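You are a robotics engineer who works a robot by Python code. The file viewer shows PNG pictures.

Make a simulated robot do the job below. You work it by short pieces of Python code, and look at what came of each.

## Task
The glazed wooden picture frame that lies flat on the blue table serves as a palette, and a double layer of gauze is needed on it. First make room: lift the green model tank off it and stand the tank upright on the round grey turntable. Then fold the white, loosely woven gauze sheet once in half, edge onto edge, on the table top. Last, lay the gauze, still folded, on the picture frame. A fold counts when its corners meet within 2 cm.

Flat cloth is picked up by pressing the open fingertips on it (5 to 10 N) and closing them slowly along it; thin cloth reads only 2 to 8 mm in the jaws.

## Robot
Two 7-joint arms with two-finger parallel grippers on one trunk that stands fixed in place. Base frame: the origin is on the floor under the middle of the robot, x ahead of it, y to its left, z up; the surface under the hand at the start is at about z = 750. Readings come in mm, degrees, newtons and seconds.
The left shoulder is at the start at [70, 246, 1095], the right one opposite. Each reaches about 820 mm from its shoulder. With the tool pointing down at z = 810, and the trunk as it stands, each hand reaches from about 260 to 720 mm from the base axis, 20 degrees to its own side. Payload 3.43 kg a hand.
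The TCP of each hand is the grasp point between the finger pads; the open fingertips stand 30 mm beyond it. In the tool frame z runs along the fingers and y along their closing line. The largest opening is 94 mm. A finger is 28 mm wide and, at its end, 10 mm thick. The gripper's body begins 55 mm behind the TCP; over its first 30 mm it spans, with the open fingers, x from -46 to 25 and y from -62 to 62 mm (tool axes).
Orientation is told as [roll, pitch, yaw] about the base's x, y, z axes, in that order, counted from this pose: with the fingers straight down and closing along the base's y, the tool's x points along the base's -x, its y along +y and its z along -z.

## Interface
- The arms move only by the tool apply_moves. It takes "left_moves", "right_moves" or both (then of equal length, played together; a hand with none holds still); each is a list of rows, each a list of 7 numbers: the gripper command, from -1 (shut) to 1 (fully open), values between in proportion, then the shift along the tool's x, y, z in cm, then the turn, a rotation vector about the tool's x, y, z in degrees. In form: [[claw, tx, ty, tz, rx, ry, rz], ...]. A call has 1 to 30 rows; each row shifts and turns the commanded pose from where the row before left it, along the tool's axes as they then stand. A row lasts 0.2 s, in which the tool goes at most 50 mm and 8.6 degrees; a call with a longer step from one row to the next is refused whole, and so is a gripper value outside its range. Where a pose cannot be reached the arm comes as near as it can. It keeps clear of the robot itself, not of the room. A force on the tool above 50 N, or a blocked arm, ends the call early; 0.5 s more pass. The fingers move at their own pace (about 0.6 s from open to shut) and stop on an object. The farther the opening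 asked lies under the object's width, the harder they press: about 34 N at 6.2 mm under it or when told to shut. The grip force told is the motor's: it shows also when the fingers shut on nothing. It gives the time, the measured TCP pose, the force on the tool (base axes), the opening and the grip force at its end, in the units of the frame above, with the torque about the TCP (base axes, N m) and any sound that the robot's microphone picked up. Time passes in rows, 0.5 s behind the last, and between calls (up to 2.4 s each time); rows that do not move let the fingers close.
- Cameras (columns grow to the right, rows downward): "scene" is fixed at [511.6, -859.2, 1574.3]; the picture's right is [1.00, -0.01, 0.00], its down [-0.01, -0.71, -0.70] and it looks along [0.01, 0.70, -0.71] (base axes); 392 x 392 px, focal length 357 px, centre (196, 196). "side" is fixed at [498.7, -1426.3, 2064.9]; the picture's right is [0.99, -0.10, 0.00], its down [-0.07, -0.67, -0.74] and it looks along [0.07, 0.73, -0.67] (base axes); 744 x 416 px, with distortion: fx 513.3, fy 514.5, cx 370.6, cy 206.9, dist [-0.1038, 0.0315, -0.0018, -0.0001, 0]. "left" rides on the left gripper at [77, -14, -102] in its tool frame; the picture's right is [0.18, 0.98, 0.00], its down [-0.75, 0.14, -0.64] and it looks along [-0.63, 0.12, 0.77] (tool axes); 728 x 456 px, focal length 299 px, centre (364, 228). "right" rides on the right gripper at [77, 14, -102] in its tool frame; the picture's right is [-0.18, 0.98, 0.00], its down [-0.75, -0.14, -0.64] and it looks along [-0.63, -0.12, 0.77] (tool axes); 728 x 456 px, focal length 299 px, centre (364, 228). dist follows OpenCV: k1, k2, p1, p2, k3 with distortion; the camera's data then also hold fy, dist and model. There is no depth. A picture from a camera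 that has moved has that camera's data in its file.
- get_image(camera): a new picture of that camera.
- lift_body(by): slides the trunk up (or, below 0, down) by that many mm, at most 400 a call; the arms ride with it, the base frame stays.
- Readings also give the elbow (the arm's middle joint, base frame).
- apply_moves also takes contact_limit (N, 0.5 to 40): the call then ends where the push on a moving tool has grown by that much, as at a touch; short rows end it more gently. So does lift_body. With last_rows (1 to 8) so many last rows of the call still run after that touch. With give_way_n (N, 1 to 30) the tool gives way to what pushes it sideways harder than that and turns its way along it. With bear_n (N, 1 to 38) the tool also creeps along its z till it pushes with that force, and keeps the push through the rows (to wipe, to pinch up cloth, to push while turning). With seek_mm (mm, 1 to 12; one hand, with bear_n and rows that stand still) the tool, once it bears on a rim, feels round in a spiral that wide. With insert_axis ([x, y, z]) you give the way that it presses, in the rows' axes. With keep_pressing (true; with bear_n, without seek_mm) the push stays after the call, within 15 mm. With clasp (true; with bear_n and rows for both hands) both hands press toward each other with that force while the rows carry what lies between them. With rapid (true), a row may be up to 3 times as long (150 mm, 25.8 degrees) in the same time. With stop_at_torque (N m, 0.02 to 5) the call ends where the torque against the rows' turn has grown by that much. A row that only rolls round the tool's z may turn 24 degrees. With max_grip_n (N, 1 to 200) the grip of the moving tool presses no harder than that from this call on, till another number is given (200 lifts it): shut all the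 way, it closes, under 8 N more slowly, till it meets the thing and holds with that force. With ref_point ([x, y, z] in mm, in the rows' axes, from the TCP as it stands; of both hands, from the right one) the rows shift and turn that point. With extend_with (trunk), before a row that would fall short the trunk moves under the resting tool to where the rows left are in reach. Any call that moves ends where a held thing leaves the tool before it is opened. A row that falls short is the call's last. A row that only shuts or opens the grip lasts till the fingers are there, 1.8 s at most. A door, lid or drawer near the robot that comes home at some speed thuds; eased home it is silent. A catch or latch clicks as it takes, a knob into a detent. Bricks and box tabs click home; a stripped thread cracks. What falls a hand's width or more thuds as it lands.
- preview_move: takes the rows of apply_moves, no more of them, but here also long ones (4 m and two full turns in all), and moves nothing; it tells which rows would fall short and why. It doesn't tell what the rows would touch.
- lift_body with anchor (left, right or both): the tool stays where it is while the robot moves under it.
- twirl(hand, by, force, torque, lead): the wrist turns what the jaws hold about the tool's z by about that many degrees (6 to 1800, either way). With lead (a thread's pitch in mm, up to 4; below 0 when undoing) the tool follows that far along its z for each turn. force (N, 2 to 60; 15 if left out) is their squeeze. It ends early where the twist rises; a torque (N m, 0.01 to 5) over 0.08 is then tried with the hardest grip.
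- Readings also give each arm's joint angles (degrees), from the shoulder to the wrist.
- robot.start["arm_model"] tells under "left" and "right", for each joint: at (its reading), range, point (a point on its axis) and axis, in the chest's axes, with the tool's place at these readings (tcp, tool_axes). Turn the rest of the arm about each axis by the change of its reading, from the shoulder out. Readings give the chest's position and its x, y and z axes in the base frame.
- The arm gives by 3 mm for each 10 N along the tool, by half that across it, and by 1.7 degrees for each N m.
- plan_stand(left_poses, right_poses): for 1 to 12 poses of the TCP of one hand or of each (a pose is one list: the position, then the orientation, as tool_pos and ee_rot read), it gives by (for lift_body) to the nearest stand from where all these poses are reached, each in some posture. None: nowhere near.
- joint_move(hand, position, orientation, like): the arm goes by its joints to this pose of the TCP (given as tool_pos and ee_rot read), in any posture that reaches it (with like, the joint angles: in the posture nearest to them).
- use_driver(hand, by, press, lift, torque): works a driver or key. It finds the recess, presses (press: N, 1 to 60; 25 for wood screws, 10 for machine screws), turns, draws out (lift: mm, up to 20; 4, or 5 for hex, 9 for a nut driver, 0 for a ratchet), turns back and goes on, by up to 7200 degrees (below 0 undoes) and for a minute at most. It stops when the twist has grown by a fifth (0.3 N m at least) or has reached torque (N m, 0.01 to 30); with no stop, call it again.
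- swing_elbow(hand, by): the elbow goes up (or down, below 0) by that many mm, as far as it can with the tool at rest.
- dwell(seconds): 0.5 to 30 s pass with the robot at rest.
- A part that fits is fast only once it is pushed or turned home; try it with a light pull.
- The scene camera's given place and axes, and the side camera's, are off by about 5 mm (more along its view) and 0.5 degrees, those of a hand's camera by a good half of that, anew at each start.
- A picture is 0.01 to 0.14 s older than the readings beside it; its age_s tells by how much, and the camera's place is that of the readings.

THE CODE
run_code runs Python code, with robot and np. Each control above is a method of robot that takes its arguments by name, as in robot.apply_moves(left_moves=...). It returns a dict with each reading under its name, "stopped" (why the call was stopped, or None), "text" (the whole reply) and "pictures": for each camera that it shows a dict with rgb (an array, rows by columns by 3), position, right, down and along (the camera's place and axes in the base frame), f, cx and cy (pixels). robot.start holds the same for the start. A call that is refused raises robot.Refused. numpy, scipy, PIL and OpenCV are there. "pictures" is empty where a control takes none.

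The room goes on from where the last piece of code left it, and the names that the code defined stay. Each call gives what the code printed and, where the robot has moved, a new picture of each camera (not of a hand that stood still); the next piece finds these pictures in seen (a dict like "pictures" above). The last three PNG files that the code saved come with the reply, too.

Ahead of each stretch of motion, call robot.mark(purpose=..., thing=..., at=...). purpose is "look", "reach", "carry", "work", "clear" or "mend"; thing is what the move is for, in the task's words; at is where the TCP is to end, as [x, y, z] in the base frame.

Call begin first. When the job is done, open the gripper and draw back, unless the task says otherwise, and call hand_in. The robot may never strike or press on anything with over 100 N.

Request:
begin()

```text
The code runs in /workdir/runs/start0.
clock: 0.0
left_tool_pos: [573.1, 115.2, 1033.7]
left_ee_rot: [-0.1, 0.1, -0.1]
left_ft_force: [-0.4, -0.6, 0.0]
left_ft_torque: [0.0, -0.02, 0.0]
left_width: 94.1
left_finger_force: 0.0
left_joint angles: [142.5, -1.3, 20.8, 73.7, 12.0, -83.9, 45.8]
left_elbow: [269.1, 229.4, 1310.0]
right_tool_pos: [415.1, -416.2, 1060.2]
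right_ee_rot: [0.0, 0.0, 0.0]
right_ft_force: [0.6, -0.6, 0.7]
right_ft_torque: [-0.01, 0.04, 0.03]
right_width: 93.9
right_finger_force: 0.0
right_joint angles: [157.8, 80.6, 43.1, 108.5, 54.9, 135.2, 155.4]
right_elbow: [117.0, -527.3, 1150.4]
trunk travel left (down, up): [-675.0, 165.0]
chest position: [0.9, -0.9, 1096.0]
chest axes: [[1.0, -0.0002, -0.0001], [0.0002, 1.0, 0.0002], [0.0001, -0.0002, 1.0]]
at 0 s; pictures: scene, right, left, side
```

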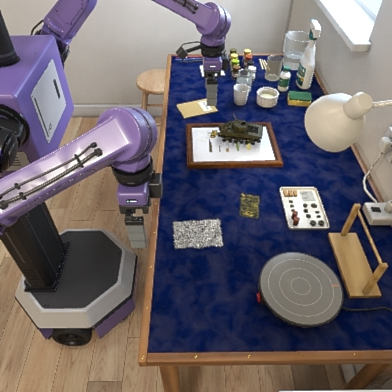

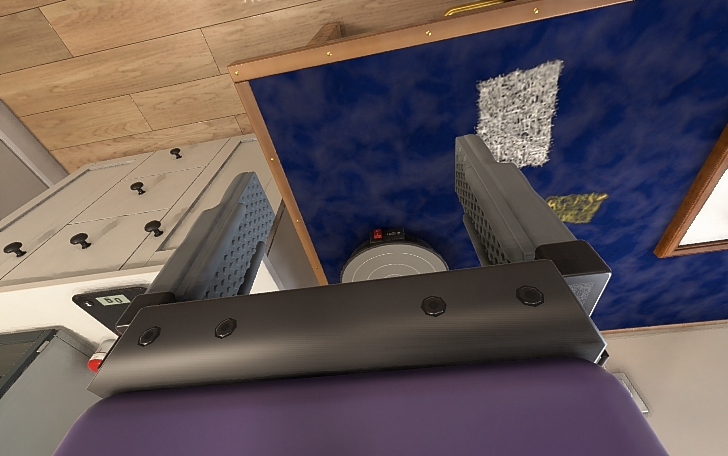

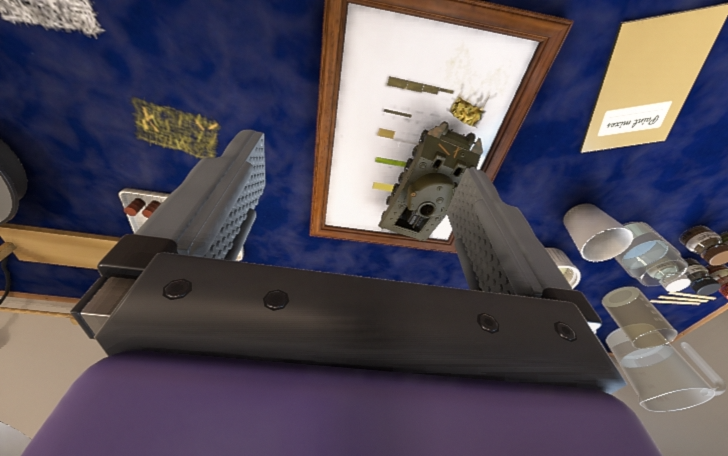

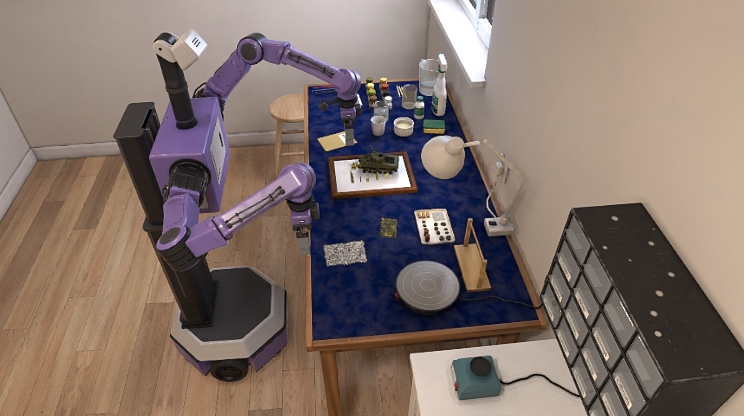

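```python
import numpy as np, cv2
from PIL import Image
S=robot.start
print(S.keys())
for k,v in S['pictures'].items():
    print(k,{a:(b if a!='rgb' else b.shape) for a,b in v.items()})
print(S['arm_model'])
def crop(p,x0,y0,x1,y1,s,name):
    im=Image.fromarray(np.asarray(p['rgb']).astype(np.uint8)).crop((x0,y0,x1,y1)).resize(((x1-x0)*s,(y1-y0)*s),Image.BICUBIC)
    im.save(name)
P=S['pictures']
crop(P['scene'],150,90,392,350,4,'a.png')
crop(P['side'],300,120,520,330,5,'b.png')
crop(P['left'],290,0,590,270,4,'c.png')
```

```text
dict_keys(['stopped', 'text', 'clock', 'left_tool_pos', 'left_ee_rot', 'left_ft_force', 'left_ft_torque', 'left_width', 'left_finger_force', 'left_joint angles', 'left_elbow', 'right_tool_pos', 'right_ee_rot', 'right_ft_force', 'right_ft_torque', 'right_width', 'right_finger_force', 'right_joint angles', 'right_elbow', 'trunk travel left (down, up)', 'chest position', 'chest axes', 'pictures', 'arm_model'])
scene {'position': array([ 511.6, -859.2, 1574.3]), 'right': array([ 0.9999, -0.0111,  0.    ]), 'down': array([-0.0079, -0.7143, -0.6998]), 'along': array([ 0.0077,  0.6997, -0.7144]), 'f': 356.9, 'cx': 196.0, 'cy': 196.0, 'age_s': 0.074, 'rgb': (392, 392, 3)}
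right {'position': array([ 336.9, -401.4, 1162.5]), 'right': array([0.1845, 0.9828, 0.0012]), 'down': array([ 0.7536, -0.1422,  0.6418]), 'along': array([ 0.631 , -0.1175, -0.7669]), 'f': 298.6, 'cx': 364.0, 'cy': 228.0, 'age_s': 0.015, 'rgb': (456, 728, 3)}
left {'position': array([ 495.9,  100.5, 1136. ]), 'right': array([-1.837e-01,  9.830e-01,  4.000e-04]), 'down': array([0.754 , 0.1406, 0.6416]), 'along': array([ 0.6306,  0.1182, -0.7671]), 'f': 298.6, 'cx': 364.0, 'cy': 228.0, 'age_s': 0.036, 'rgb': (456, 728, 3)}
side {'position': array([  498.7, -1426.3,  2064.9]), 'right': array([ 0.995 , -0.1002,  0.    ]), 'down': array([-0.0676, -0.6712, -0.7382]), 'along': array([ 0.0739,  0.7345, -0.6746]), 'f': 513.3, 'cx': 370.6, 'cy': 206.9, 'fy': 514.5, 'dist': array([-1.038e-01,  3.150e-02, -1.800e-03, -1.000e-04,  0.000e+00]), 'model': 'radial', 'age_s': 0.048, 'rgb': (416, 744, 3)}
{'left': {'at': [142.52, -1.3, 20.78, 73.72, 12.02, -83.86, 45.76], 'range': [[-66.0, 170.0], [-23.0, 147.0], [-147.0, 147.0], [2.0, 144.0], [-164.0, 164.0], [-164.0, 164.0], [-172.0, 172.0]], 'point': [[69.9, 177.3, 0.0], [69.9, 246.5, 0.0], [122.7, 244.5, 69.0], [267.8, 229.4, 212.7], [373.0, 194.6, 204.8], [572.7, 115.7, 129.8], [572.7, 115.7, 74.8]], 'axis': [[0.0, -1.0, 0.0002], [-0.7937, 0.0001, 0.6084], [-0.6082, 0.0226, -0.7935], [0.2945, 0.9347, -0.1991], [-0.8781, 0.3469, 0.3296], [-0.6205, -0.6041, 0.5], [-0.0007, 0.0004, 1.0]], 'slides': [False, False, False, False, False, False, False], 'tcp': [572.8, 115.6, -60.2], 'tool_axes': [[-1.0, -0.0003, -0.0007], [-0.0003, 1.0, -0.0004], [0.0007, -0.0004, -1.0]]}, 'right': {'at': [157.79, 80.61, 43.1, 108.51, 54.85, 135.19, 155.41], 'range': [[-66.0, 170.0], [-23.0, 147.0], [-147.0, 147.0], [2.0, 144.0], [-164.0, 164.0], [-164.0, 164.0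], [-172.0, 172.0]], 'point': [[69.9, -176.9, 0.1], [69.9, -246.1, 0.1], [75.2, -331.8, 13.3], [115.3, -528.4, 54.2], [218.2, -510.3, 92.0], [414.5, -415.0, 156.1], [414.5, -415.0, 101.1]], 'axis': [[0.0, -1.0, 0.0002], [0.9258, -0.0001, -0.378], [0.0617, -0.9866, 0.1513], [-0.3603, 0.1193, 0.9252], [0.8631, 0.419, 0.282], [0.3606, 0.7874, -0.5], [0.0001, 0.0002, -1.0]], 'slides': [False, False, False, False, False, False, False], 'tcp': [414.5, -414.9, -33.9], 'tool_axes': [[-1.0, 0.0002, -0.0001], [0.0002, 1.0, 0.0002], [0.0001, 0.0002, -1.0]]}}
at 0 s; pictures: a.png, b.png, c.png
```

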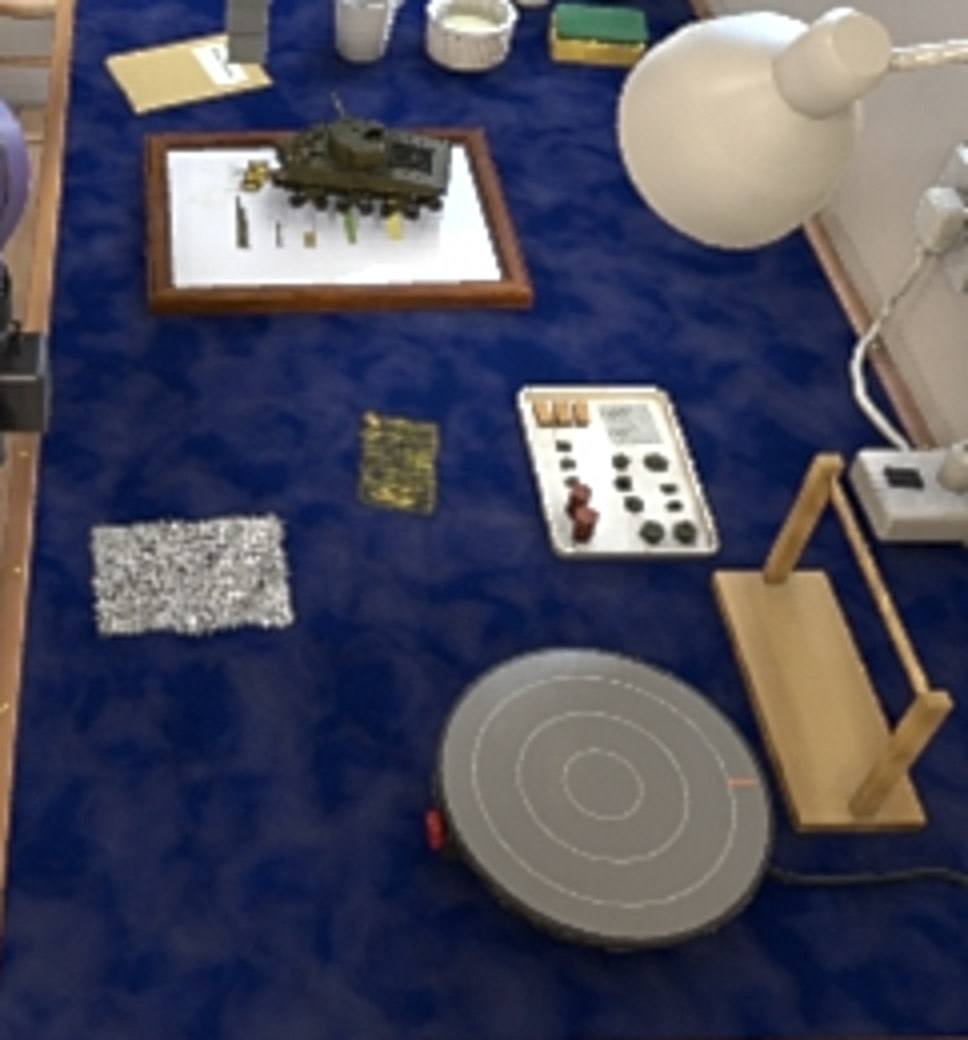

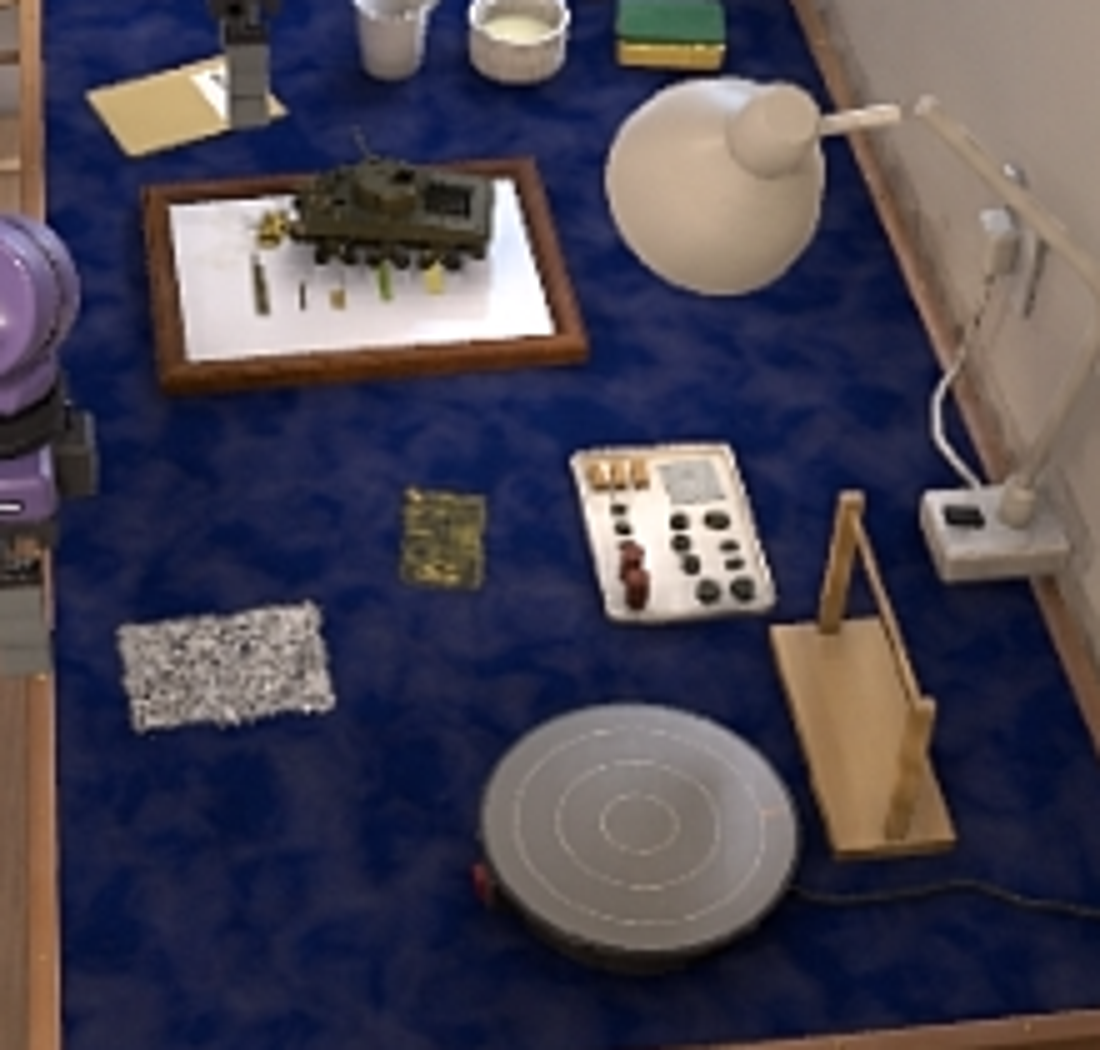

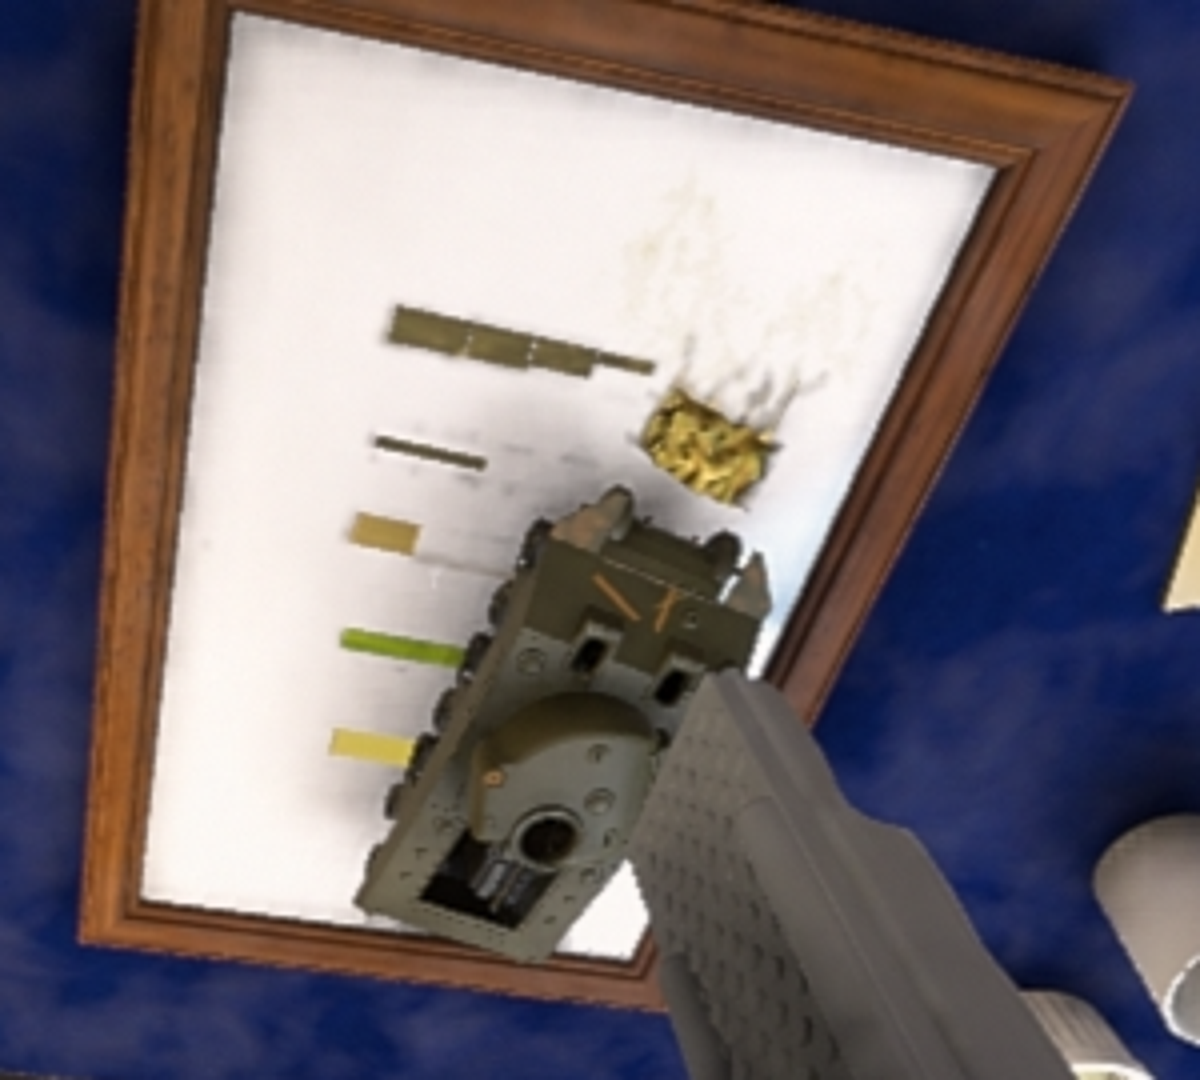

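```python
from scipy.spatial.transform import Rotation as Rot
def ray(p,u,v):
    if 'dist' in p:
        K=np.array([[p['f'],0,p['cx']],[0,p['fy'],p['cy']],[0,0,1]])
        x,y=cv2.undistortPoints(np.array([[[u,v]]],float),K,np.array(p['dist'],float))[0,0]
    else:
        x,y=(u-p['cx'])/p['f'],(v-p['cy'])/p['f']
    d=np.array(p['along'])+x*np.array(p['right'])+y*np.array(p['down'])
    return np.array(p['position'],float),d/np.linalg.norm(d)
def onz(p,u,v,z):
    o,d=ray(p,u,v); return o+d*(z-o[2])/d[2]
def proj(p,X):
    X=np.array(X,float)-p['position']; x=X@p['right']/(X@p['along']); y=X@p['down']/(X@p['along'])
    if 'dist' in p:
        k1,k2,p1,p2,k3=p['dist']; r2=x*x+y*y; g=1+k1*r2+k2*r2*r2+k3*r2**3
        x,y=x*g+2*p1*x*y+p2*(r2+2*x*x),y*g+p1*(r2+2*y*y)+2*p2*x*y
        return np.array([p['cx']+p['f']*x,p['cy']+p['fy']*y])
    return np.array([p['cx']+p['f']*x,p['cy']+p['f']*y])
def tri(*obs):
    A=np.zeros((3,3));b=np.zeros(3);R=[]
    for p,u,v in obs:
        o,d=ray(p,u,v);M=np.eye(3)-np.outer(d,d);A+=M;b+=M@o;R.append((o,M))
    X=np.linalg.solve(A,b)
    return X.round(1),[round(float(np.linalg.norm(M@(X-o))),1) for o,M in R]
def gcrop(p,x0,y0,x1,y1,s,name,step=10,gain=1.0,pts=None):
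    a=np.asarray(p['rgb']).astype(np.float32)
    a=(255*(a/255)**(1/gain)).clip(0,255).astype(np.uint8)
    im=np.array(Image.fromarray(a).crop((x0,y0,x1,y1)).resize(((x1-x0)*s,(y1-y0)*s),Image.BICUBIC))
    for x in range((x0//step+1)*step,x1,step):
        cv2.line(im,((x-x0)*s,0),((x-x0)*s,8),(255,0,0),1); cv2.putText(im,str(x),((x-x0)*s-10,20),0,0.4,(255,60,60),1)
        for y in range((y0//step+1)*step,y1,step):
            cv2.circle(im,((x-x0)*s,(y-y0)*s),1,(255,0,0),-1)
    for y in range((y0//step+1)*step,y1,step):
        cv2.line(im,(0,(y-y0)*s),(8,(y-y0)*s),(255,0,0),1); cv2.putText(im,str(y),(10,(y-y0)*s+4),0,0.4,(255,60,60),1)
    if pts is not None:
        for X in pts:
            u,v=proj(p,X); cv2.circle(im,(int((u-x0)*s),int((v-y0)*s)),4,(0,255,0),1)
    Image.fromarray(im).save(name)
def avg(cam,n=6):
    ps=[robot.get_image(camera=cam)['pictures'][cam] for _ in range(n)]
    q=dict(ps[0]); q['rgb']=np.mean([p['rgb'] for p in ps],0).round().astype(np.uint8); return q
P0={c:avg(c) for c in ['scene','side','left','right']}
gcrop(P0['scene'],180,105,290,175,10,'a.png',gain=1.5)
gcrop(P0['side'],322,138,422,203,11,'b.png',gain=1.5)
gcrop(P0['left'],365,90,505,250,7,'c.png',gain=1.5)
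```

```text
at 0 s; pictures: a.png, b.png, c.png
```

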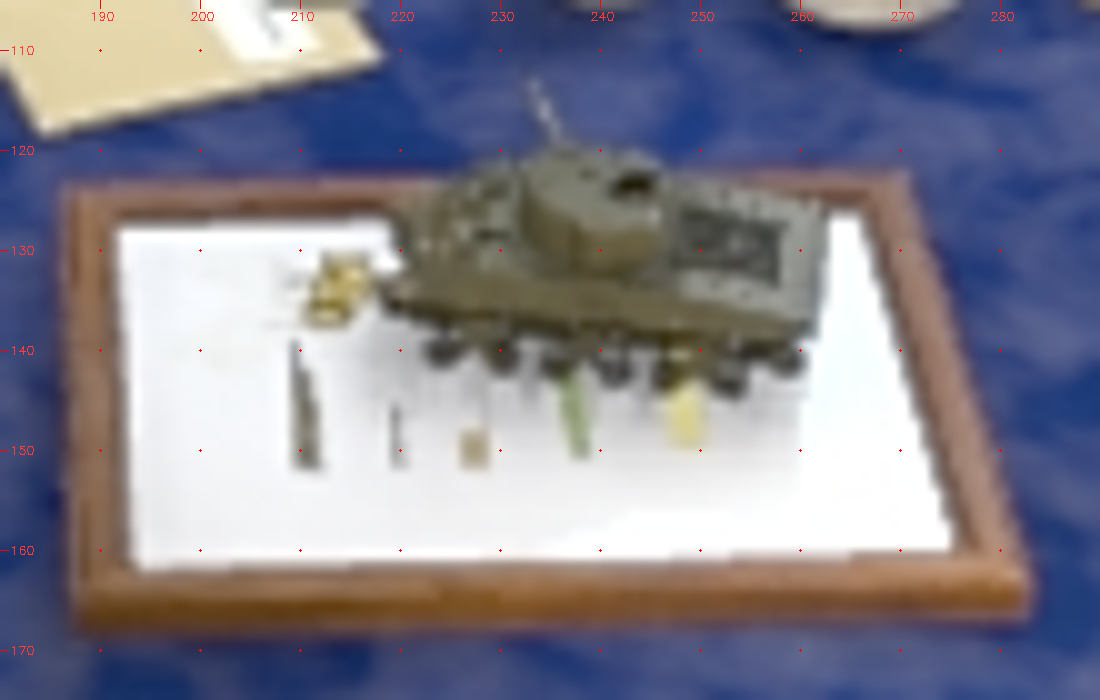

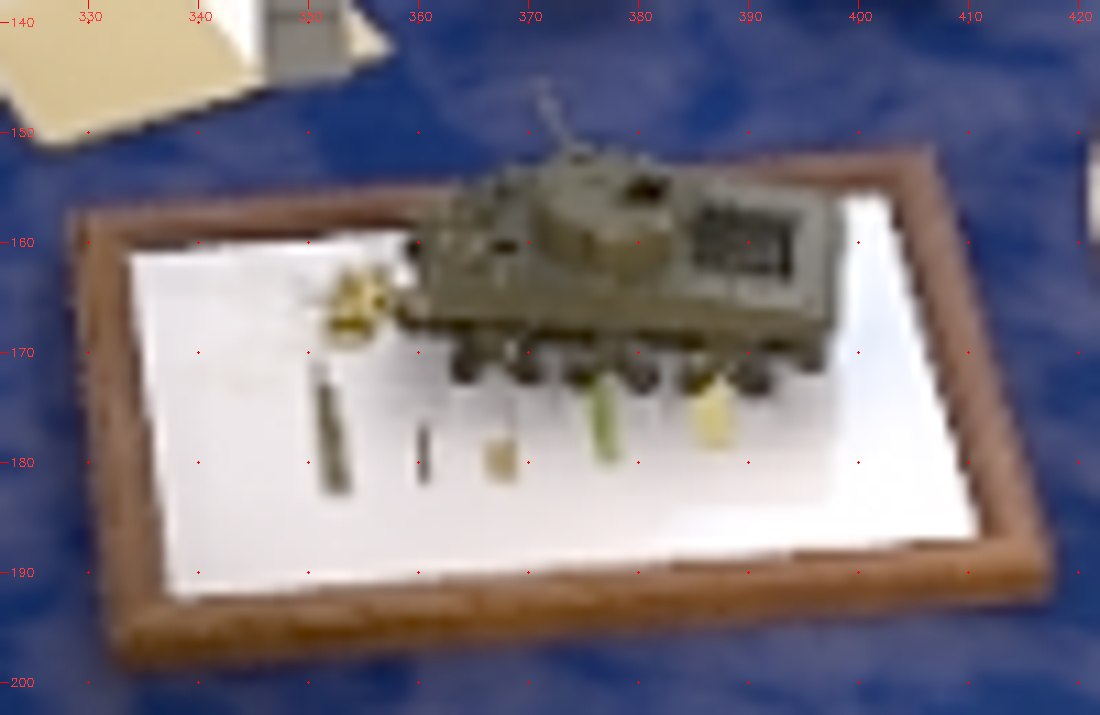

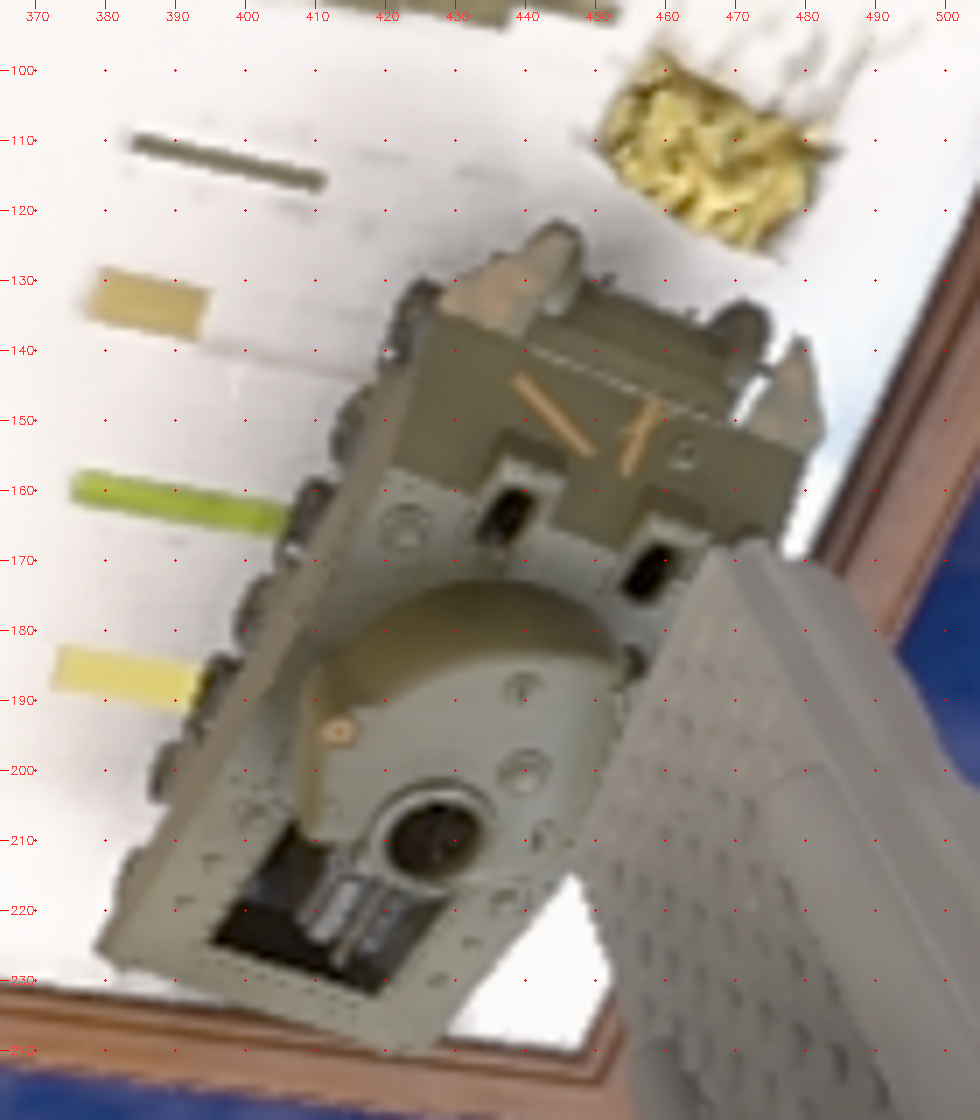

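```python
sc,sd,lf,rt=[P0[c] for c in ['scene','side','left','right']]
print('paper near-right(-x,-y)',tri((sc,193.4,162),(sd,337.3,192.3),(lf,290+233/4,13/4)))
print('paper (-x,+y)',tri((sc,191.7,127.8),(sd,333.9,161.2),(lf,290+997/4,170/4)))
print('paper (+x,-y)',tri((sc,275.4,160),(sd,411,186.7),(lf,290+142/4,898/4)))
print('paper (+x,+y)',tri((sc,266,126.2),(sd,402.5,156),(lf,448.3,240)))
print('frame corner (-x,+y)',tri((sc,186.3,123.2),(sd,328.3,157.5),(lf,290+1132/4,85/4)))
print('frame corner (+x,-y)',tri((sc,282.8,162.5),(sd,417.3,188),(lf,290+82/4,942/4)))
print('yellow mark',tri((sc,227.4,150),(sd,367.5,179.7),(lf,386,133.5)))
print('hatch',tri((sc,243.3,123.4),(sd,380.6,155.2),(lf,427,210)))
print('driver hatch -y',tri((sc,228.7,128.5),(sd,367.8,160.5),(lf,437,163.5)))
print('driver hatch +y',tri((sc,230,123.8),(lf,457.7,172)))
print('rear -y corner',tri((sc,261.5,137),(sd,397.6,166.7),(lf,381,227.5)))
print('rear +y corner',tri((sc,262.8,125.5),(sd,398.5,156),(lf,425.5,240.5)))
print('engine rear -y',tri((sc,257.8,133.7),(sd,393.8,163.6),(lf,394.5,224.5)))
print('engine rear +y',tri((sc,258,127.5),(sd,394,157.7),(lf,419,232.3)))
print('front fender -y',tri((sc,218.3,133.5),(sd,357.8,165.3),(lf,443,123)))
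print('front glacis top -y',tri((sc,224.5,131.5),(lf,420.5,157)))
print('gun tip',tri((sc,233.2,113.3),(sd,370.8,145.5)))
print('gun root',tri((sc,236.2,119.5),(sd,374,151.5),(lf,455,184.5)))
gcrop(sc,160,205,240,260,12,'a.png')
gcrop(sd,315,230,380,275,14,'b.png')
gcrop(rt,465,50,575,180,8,'c.png')
```

```text
paper near-right(-x,-y) (array([517.1,  88.8, 768.3]), [6.3, 6.3, 0.2])
paper (-x,+y) (array([512.7, 291.6, 767.9]), [7.9, 8.2, 0.9])
paper (+x,-y) (array([805.2,  96.4, 766.3]), [8.3, 8.1, 1.3])
paper (+x,+y) (array([802.5, 302.6, 764.3]), [8.6, 8.3, 1.0])
frame corner (-x,+y) (array([490.6, 310.2, 775.9]), [7.6, 8.7, 1.2])
frame corner (+x,-y) (array([826.1,  75.2, 774.2]), [7.6, 7.4, 1.4])
yellow mark (array([640.5, 156.3, 766.1]), [6.8, 6.8, 0.3])
hatch (array([698.6, 218.1, 837.4]), [7.5, 7.5, 0.2])
driver hatch -y (array([646.7, 216.8, 815.9]), [7.5, 7.8, 1.3])
driver hatch +y (array([647.3, 240.5, 826.6]), [0.8, 0.8])
rear -y corner (array([761.9, 175.6, 807.4]), [7.9, 7.8, 1.1])
rear +y corner (array([776.1, 247.1, 806.2]), [8.0, 7.6, 1.7])
engine rear -y (array([749.7, 192. , 810.8]), [6.9, 6.8, 0.6])
engine rear +y (array([755.6, 229.4, 812. ]), [6.9, 6.9, 0.1])
front fender -y (array([607. , 213.5, 796.8]), [6.1, 6.6, 2.7])
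front glacis top -y (array([628. , 187.8, 833.6]), [4.6, 4.6])
gun tip (array([662. , 241.8, 867.4]), [5.9, 5.9])
gun root (array([671.5, 246.5, 832. ]), [8.0, 9.3, 10.5])
at 0 s; pictures: a.png, b.png, c.png
```

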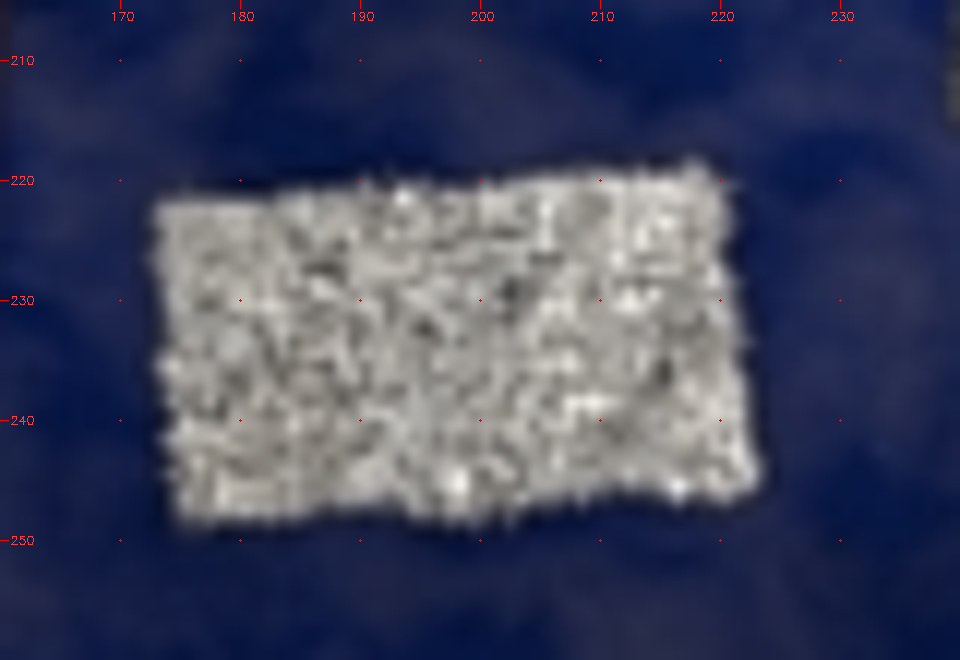

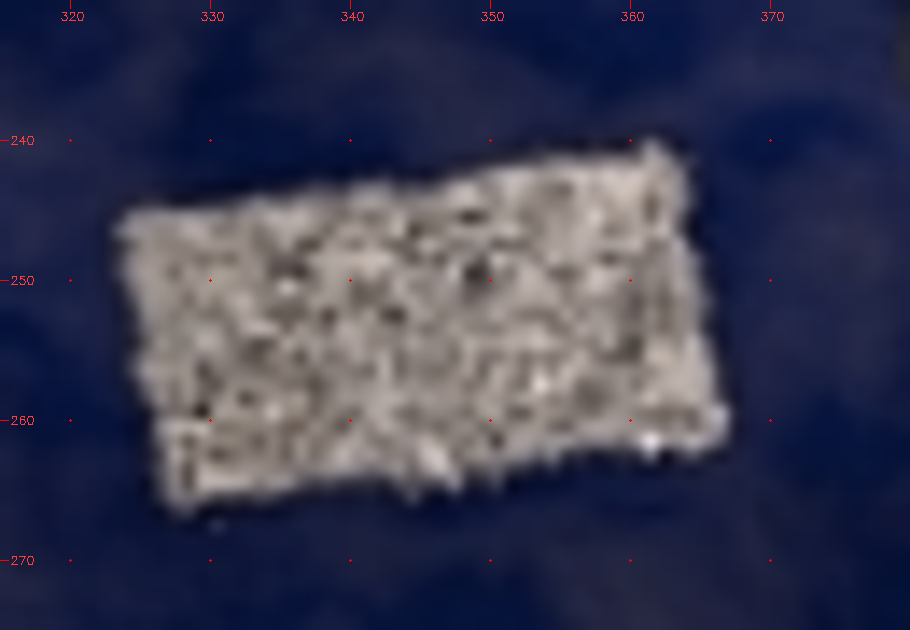

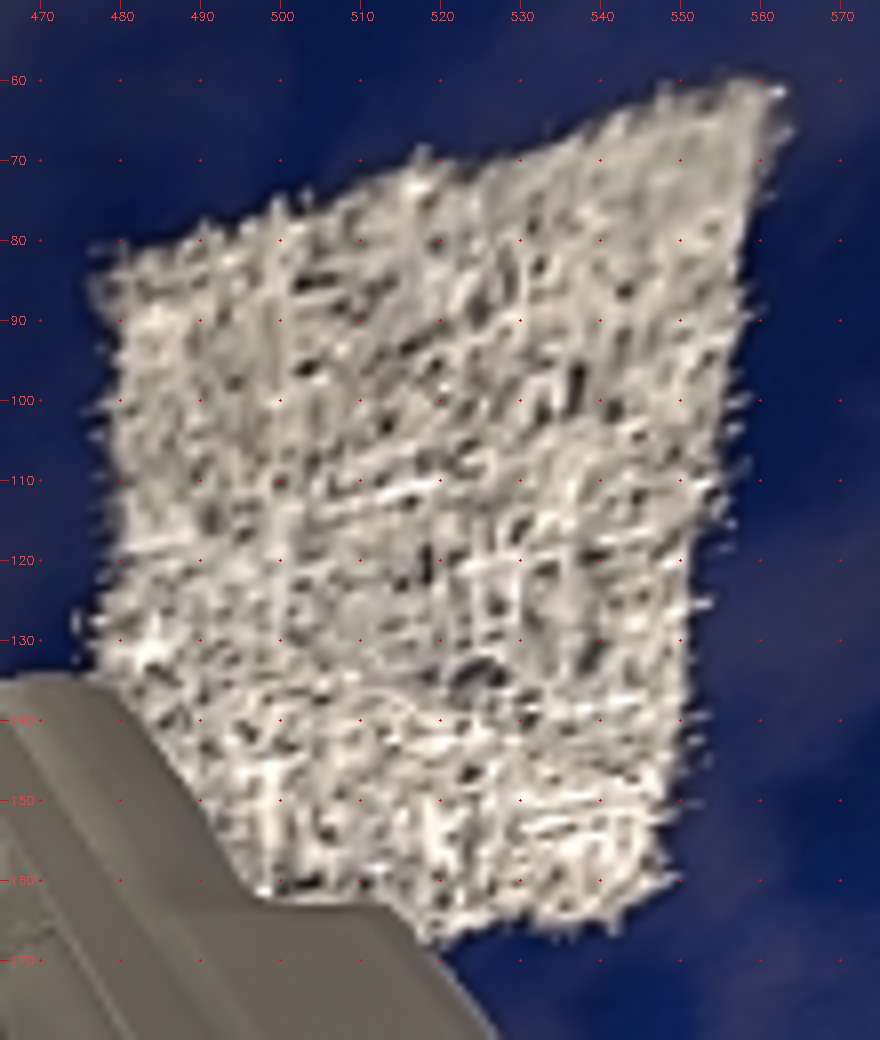

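```python
print('g(-x,+y)',tri((sc,173,222),(sd,323.3,245.3),(rt,561,60)), onz(sc,173,222,750),onz(sd,323.3,245.3,750),onz(rt,561,60,750))
print('g(-x,-y)',tri((sc,175,248.3),(sd,327,266),(rt,478,81.5)), onz(sc,175,248.3,750),onz(sd,327,266,750),onz(rt,478,81.5,750))
print('g(+x,+y)',tri((sc,220.3,219),(sd,363.3,240.7),(rt,547,162)), onz(sc,220.3,219,750),onz(sd,363.3,240.7,750),onz(rt,547,162,750))
print('g(+x,-y)',tri((sc,223.3,246),(sd,367,262)), onz(sc,223.3,246,750),onz(sd,367,262,750))
gcrop(sc,245,240,360,340,9,'a.png')
gcrop(sd,385,250,475,325,11,'b.png')
gcrop(rt,325,215,465,295,7,'c.png',gain=1.3)
```

```text
g(-x,+y) (array([ 454.1, -183.4,  764.9]), [8.0, 6.5, 2.4]) [ 449.8750952  -160.90810018  750.        ] [ 457.26184649 -176.72687861  750.        ] [ 457.19834587 -177.83961876  750.        ]
g(-x,-y) (array([ 462.3, -276.8,  761.4]), [8.7, 6.9, 3.6]) [ 458.83764626 -258.15974227  750.        ] [ 466.47979759 -273.97865342  750.        ] [ 463.43790887 -276.4733392   750.        ]
g(+x,+y) (array([ 595.3, -168.5,  758.2]), [8.9, 6.7, 2.7]) [ 593.29263758 -150.57992526  750.        ] [ 599.245021   -168.38822594  750.        ] [ 599.25045118 -166.8761849   750.        ]
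g(+x,-y) (array([ 611.4, -152.8,  616.7]), [1.9, 1.9]) [ 595.89051823 -251.67710759  750.        ] [ 602.76773361 -269.44532304  750.        ]
at 0 s; pictures: a.png, b.png, c.png
```

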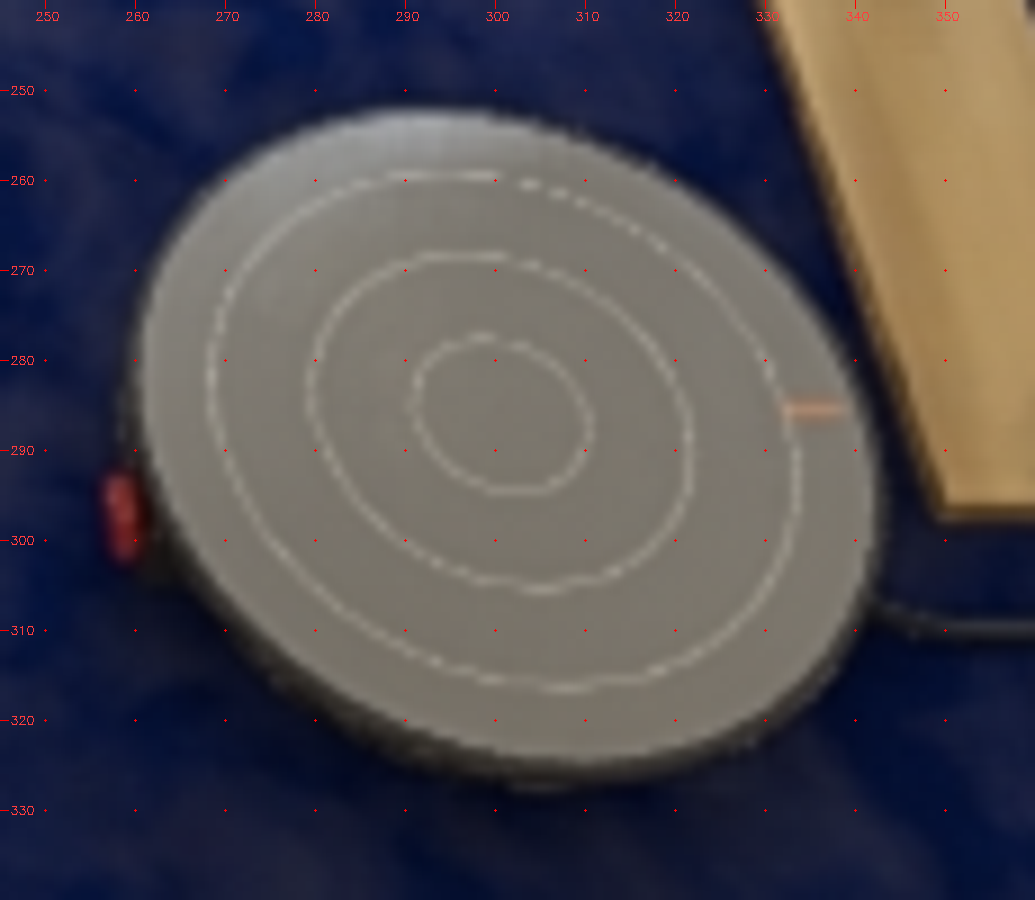

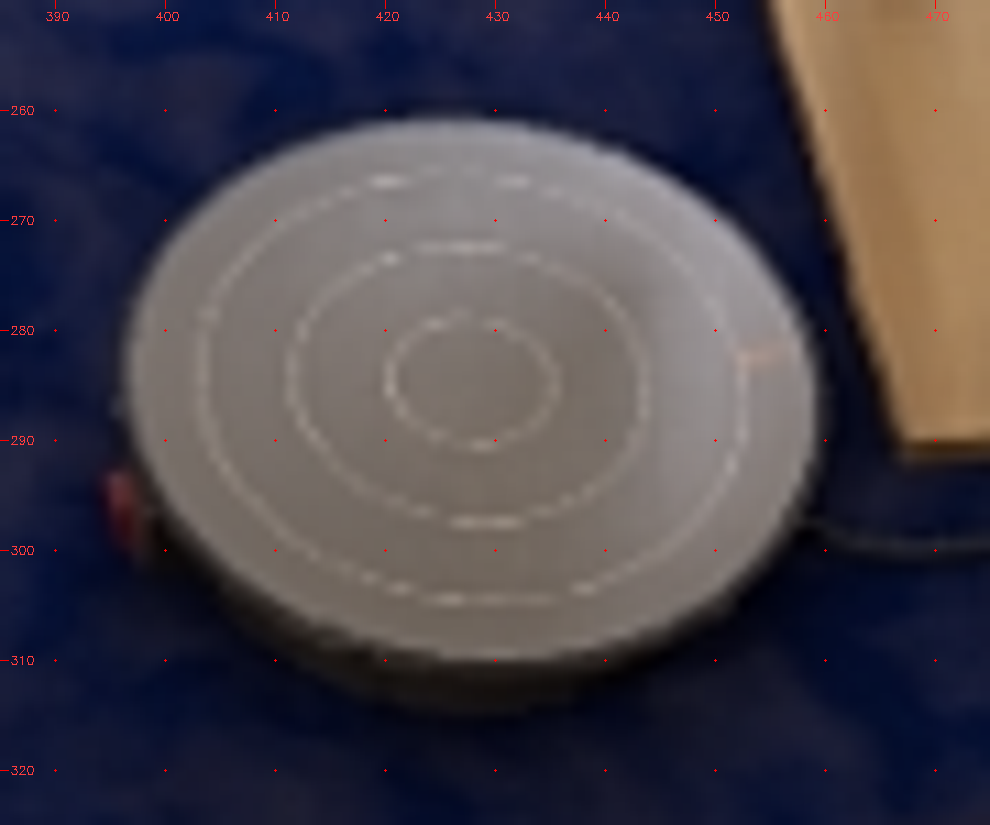

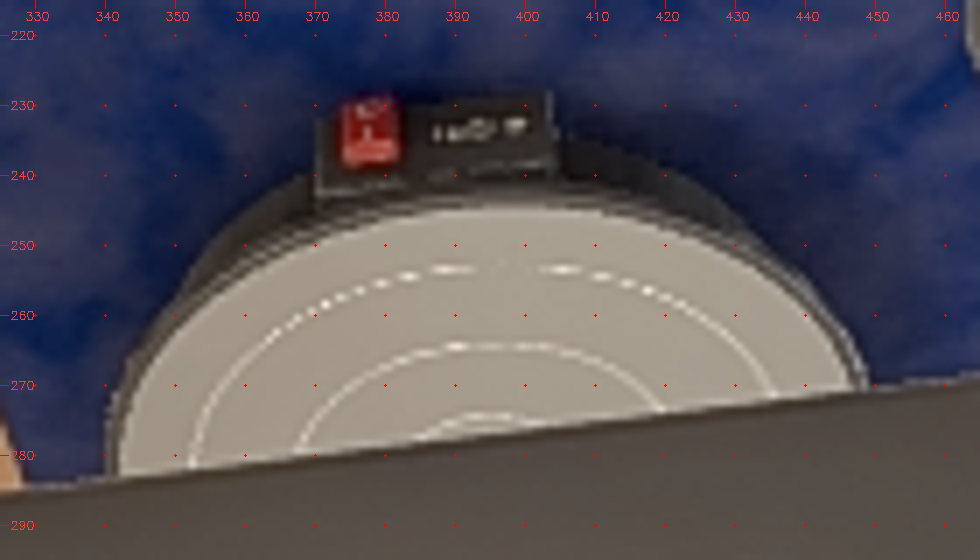

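```python
def R_of(rot):
    return Rot.from_euler('xyz',rot,degrees=True).as_matrix()@np.diag([-1.,1,-1])
def fingerpts(pos,rot,w):
    R=R_of(rot); out=[]
    for sy in (-1,1):
        for sx in (-1,1):
            for t in (0,10):
                out.append(np.array(pos)+R@np.array([sx*14,sy*(w/2+t),30]))
    return out
fp=fingerpts(S['left_tool_pos'],S['left_ee_rot'],94)+fingerpts(S['right_tool_pos'],S['right_ee_rot'],94)
gcrop(sc,100,50,250,260,5,'a.png',pts=fp,gain=1.3)
gcrop(sd,280,90,380,270,6,'b.png',pts=fp,gain=1.3)
gcrop(lf,0,0,728,456,2,'c.png',pts=fp,step=50)
```

```text
at 0 s; pictures: a.png, b.png, c.png
```

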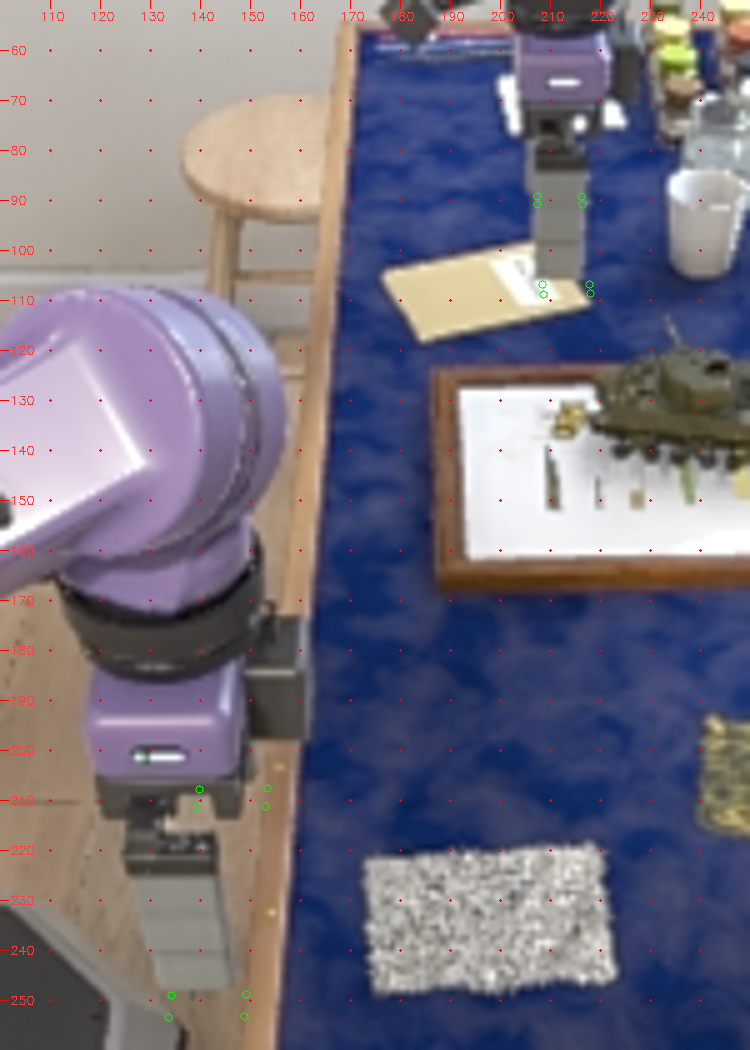

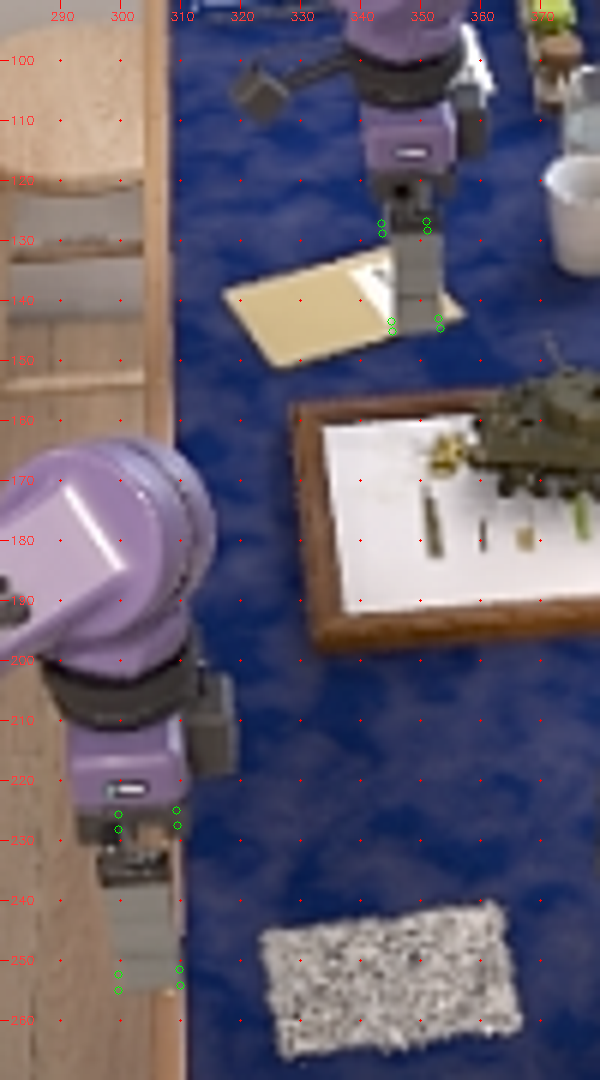

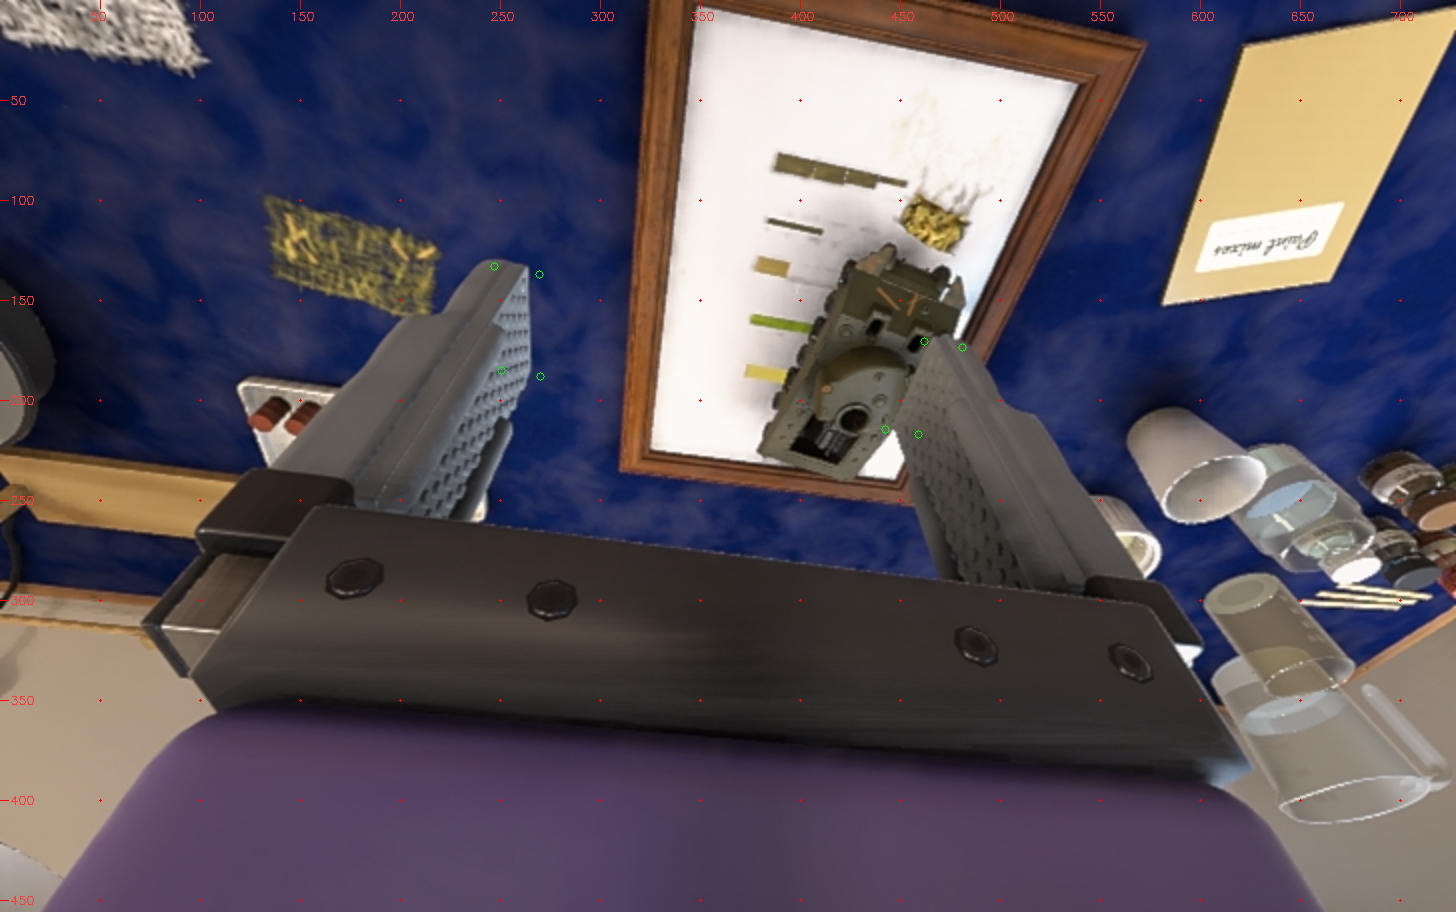

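```python
gcrop(sc,130,180,270,375,5,'a.png',gain=1.3)
gcrop(sd,295,205,410,360,7,'b.png',gain=1.3)
gcrop(rt,220,0,728,270,3,'c.png',step=20,gain=1.3)
```

```text
at 0 s; pictures: a.png, b.png, c.png
```

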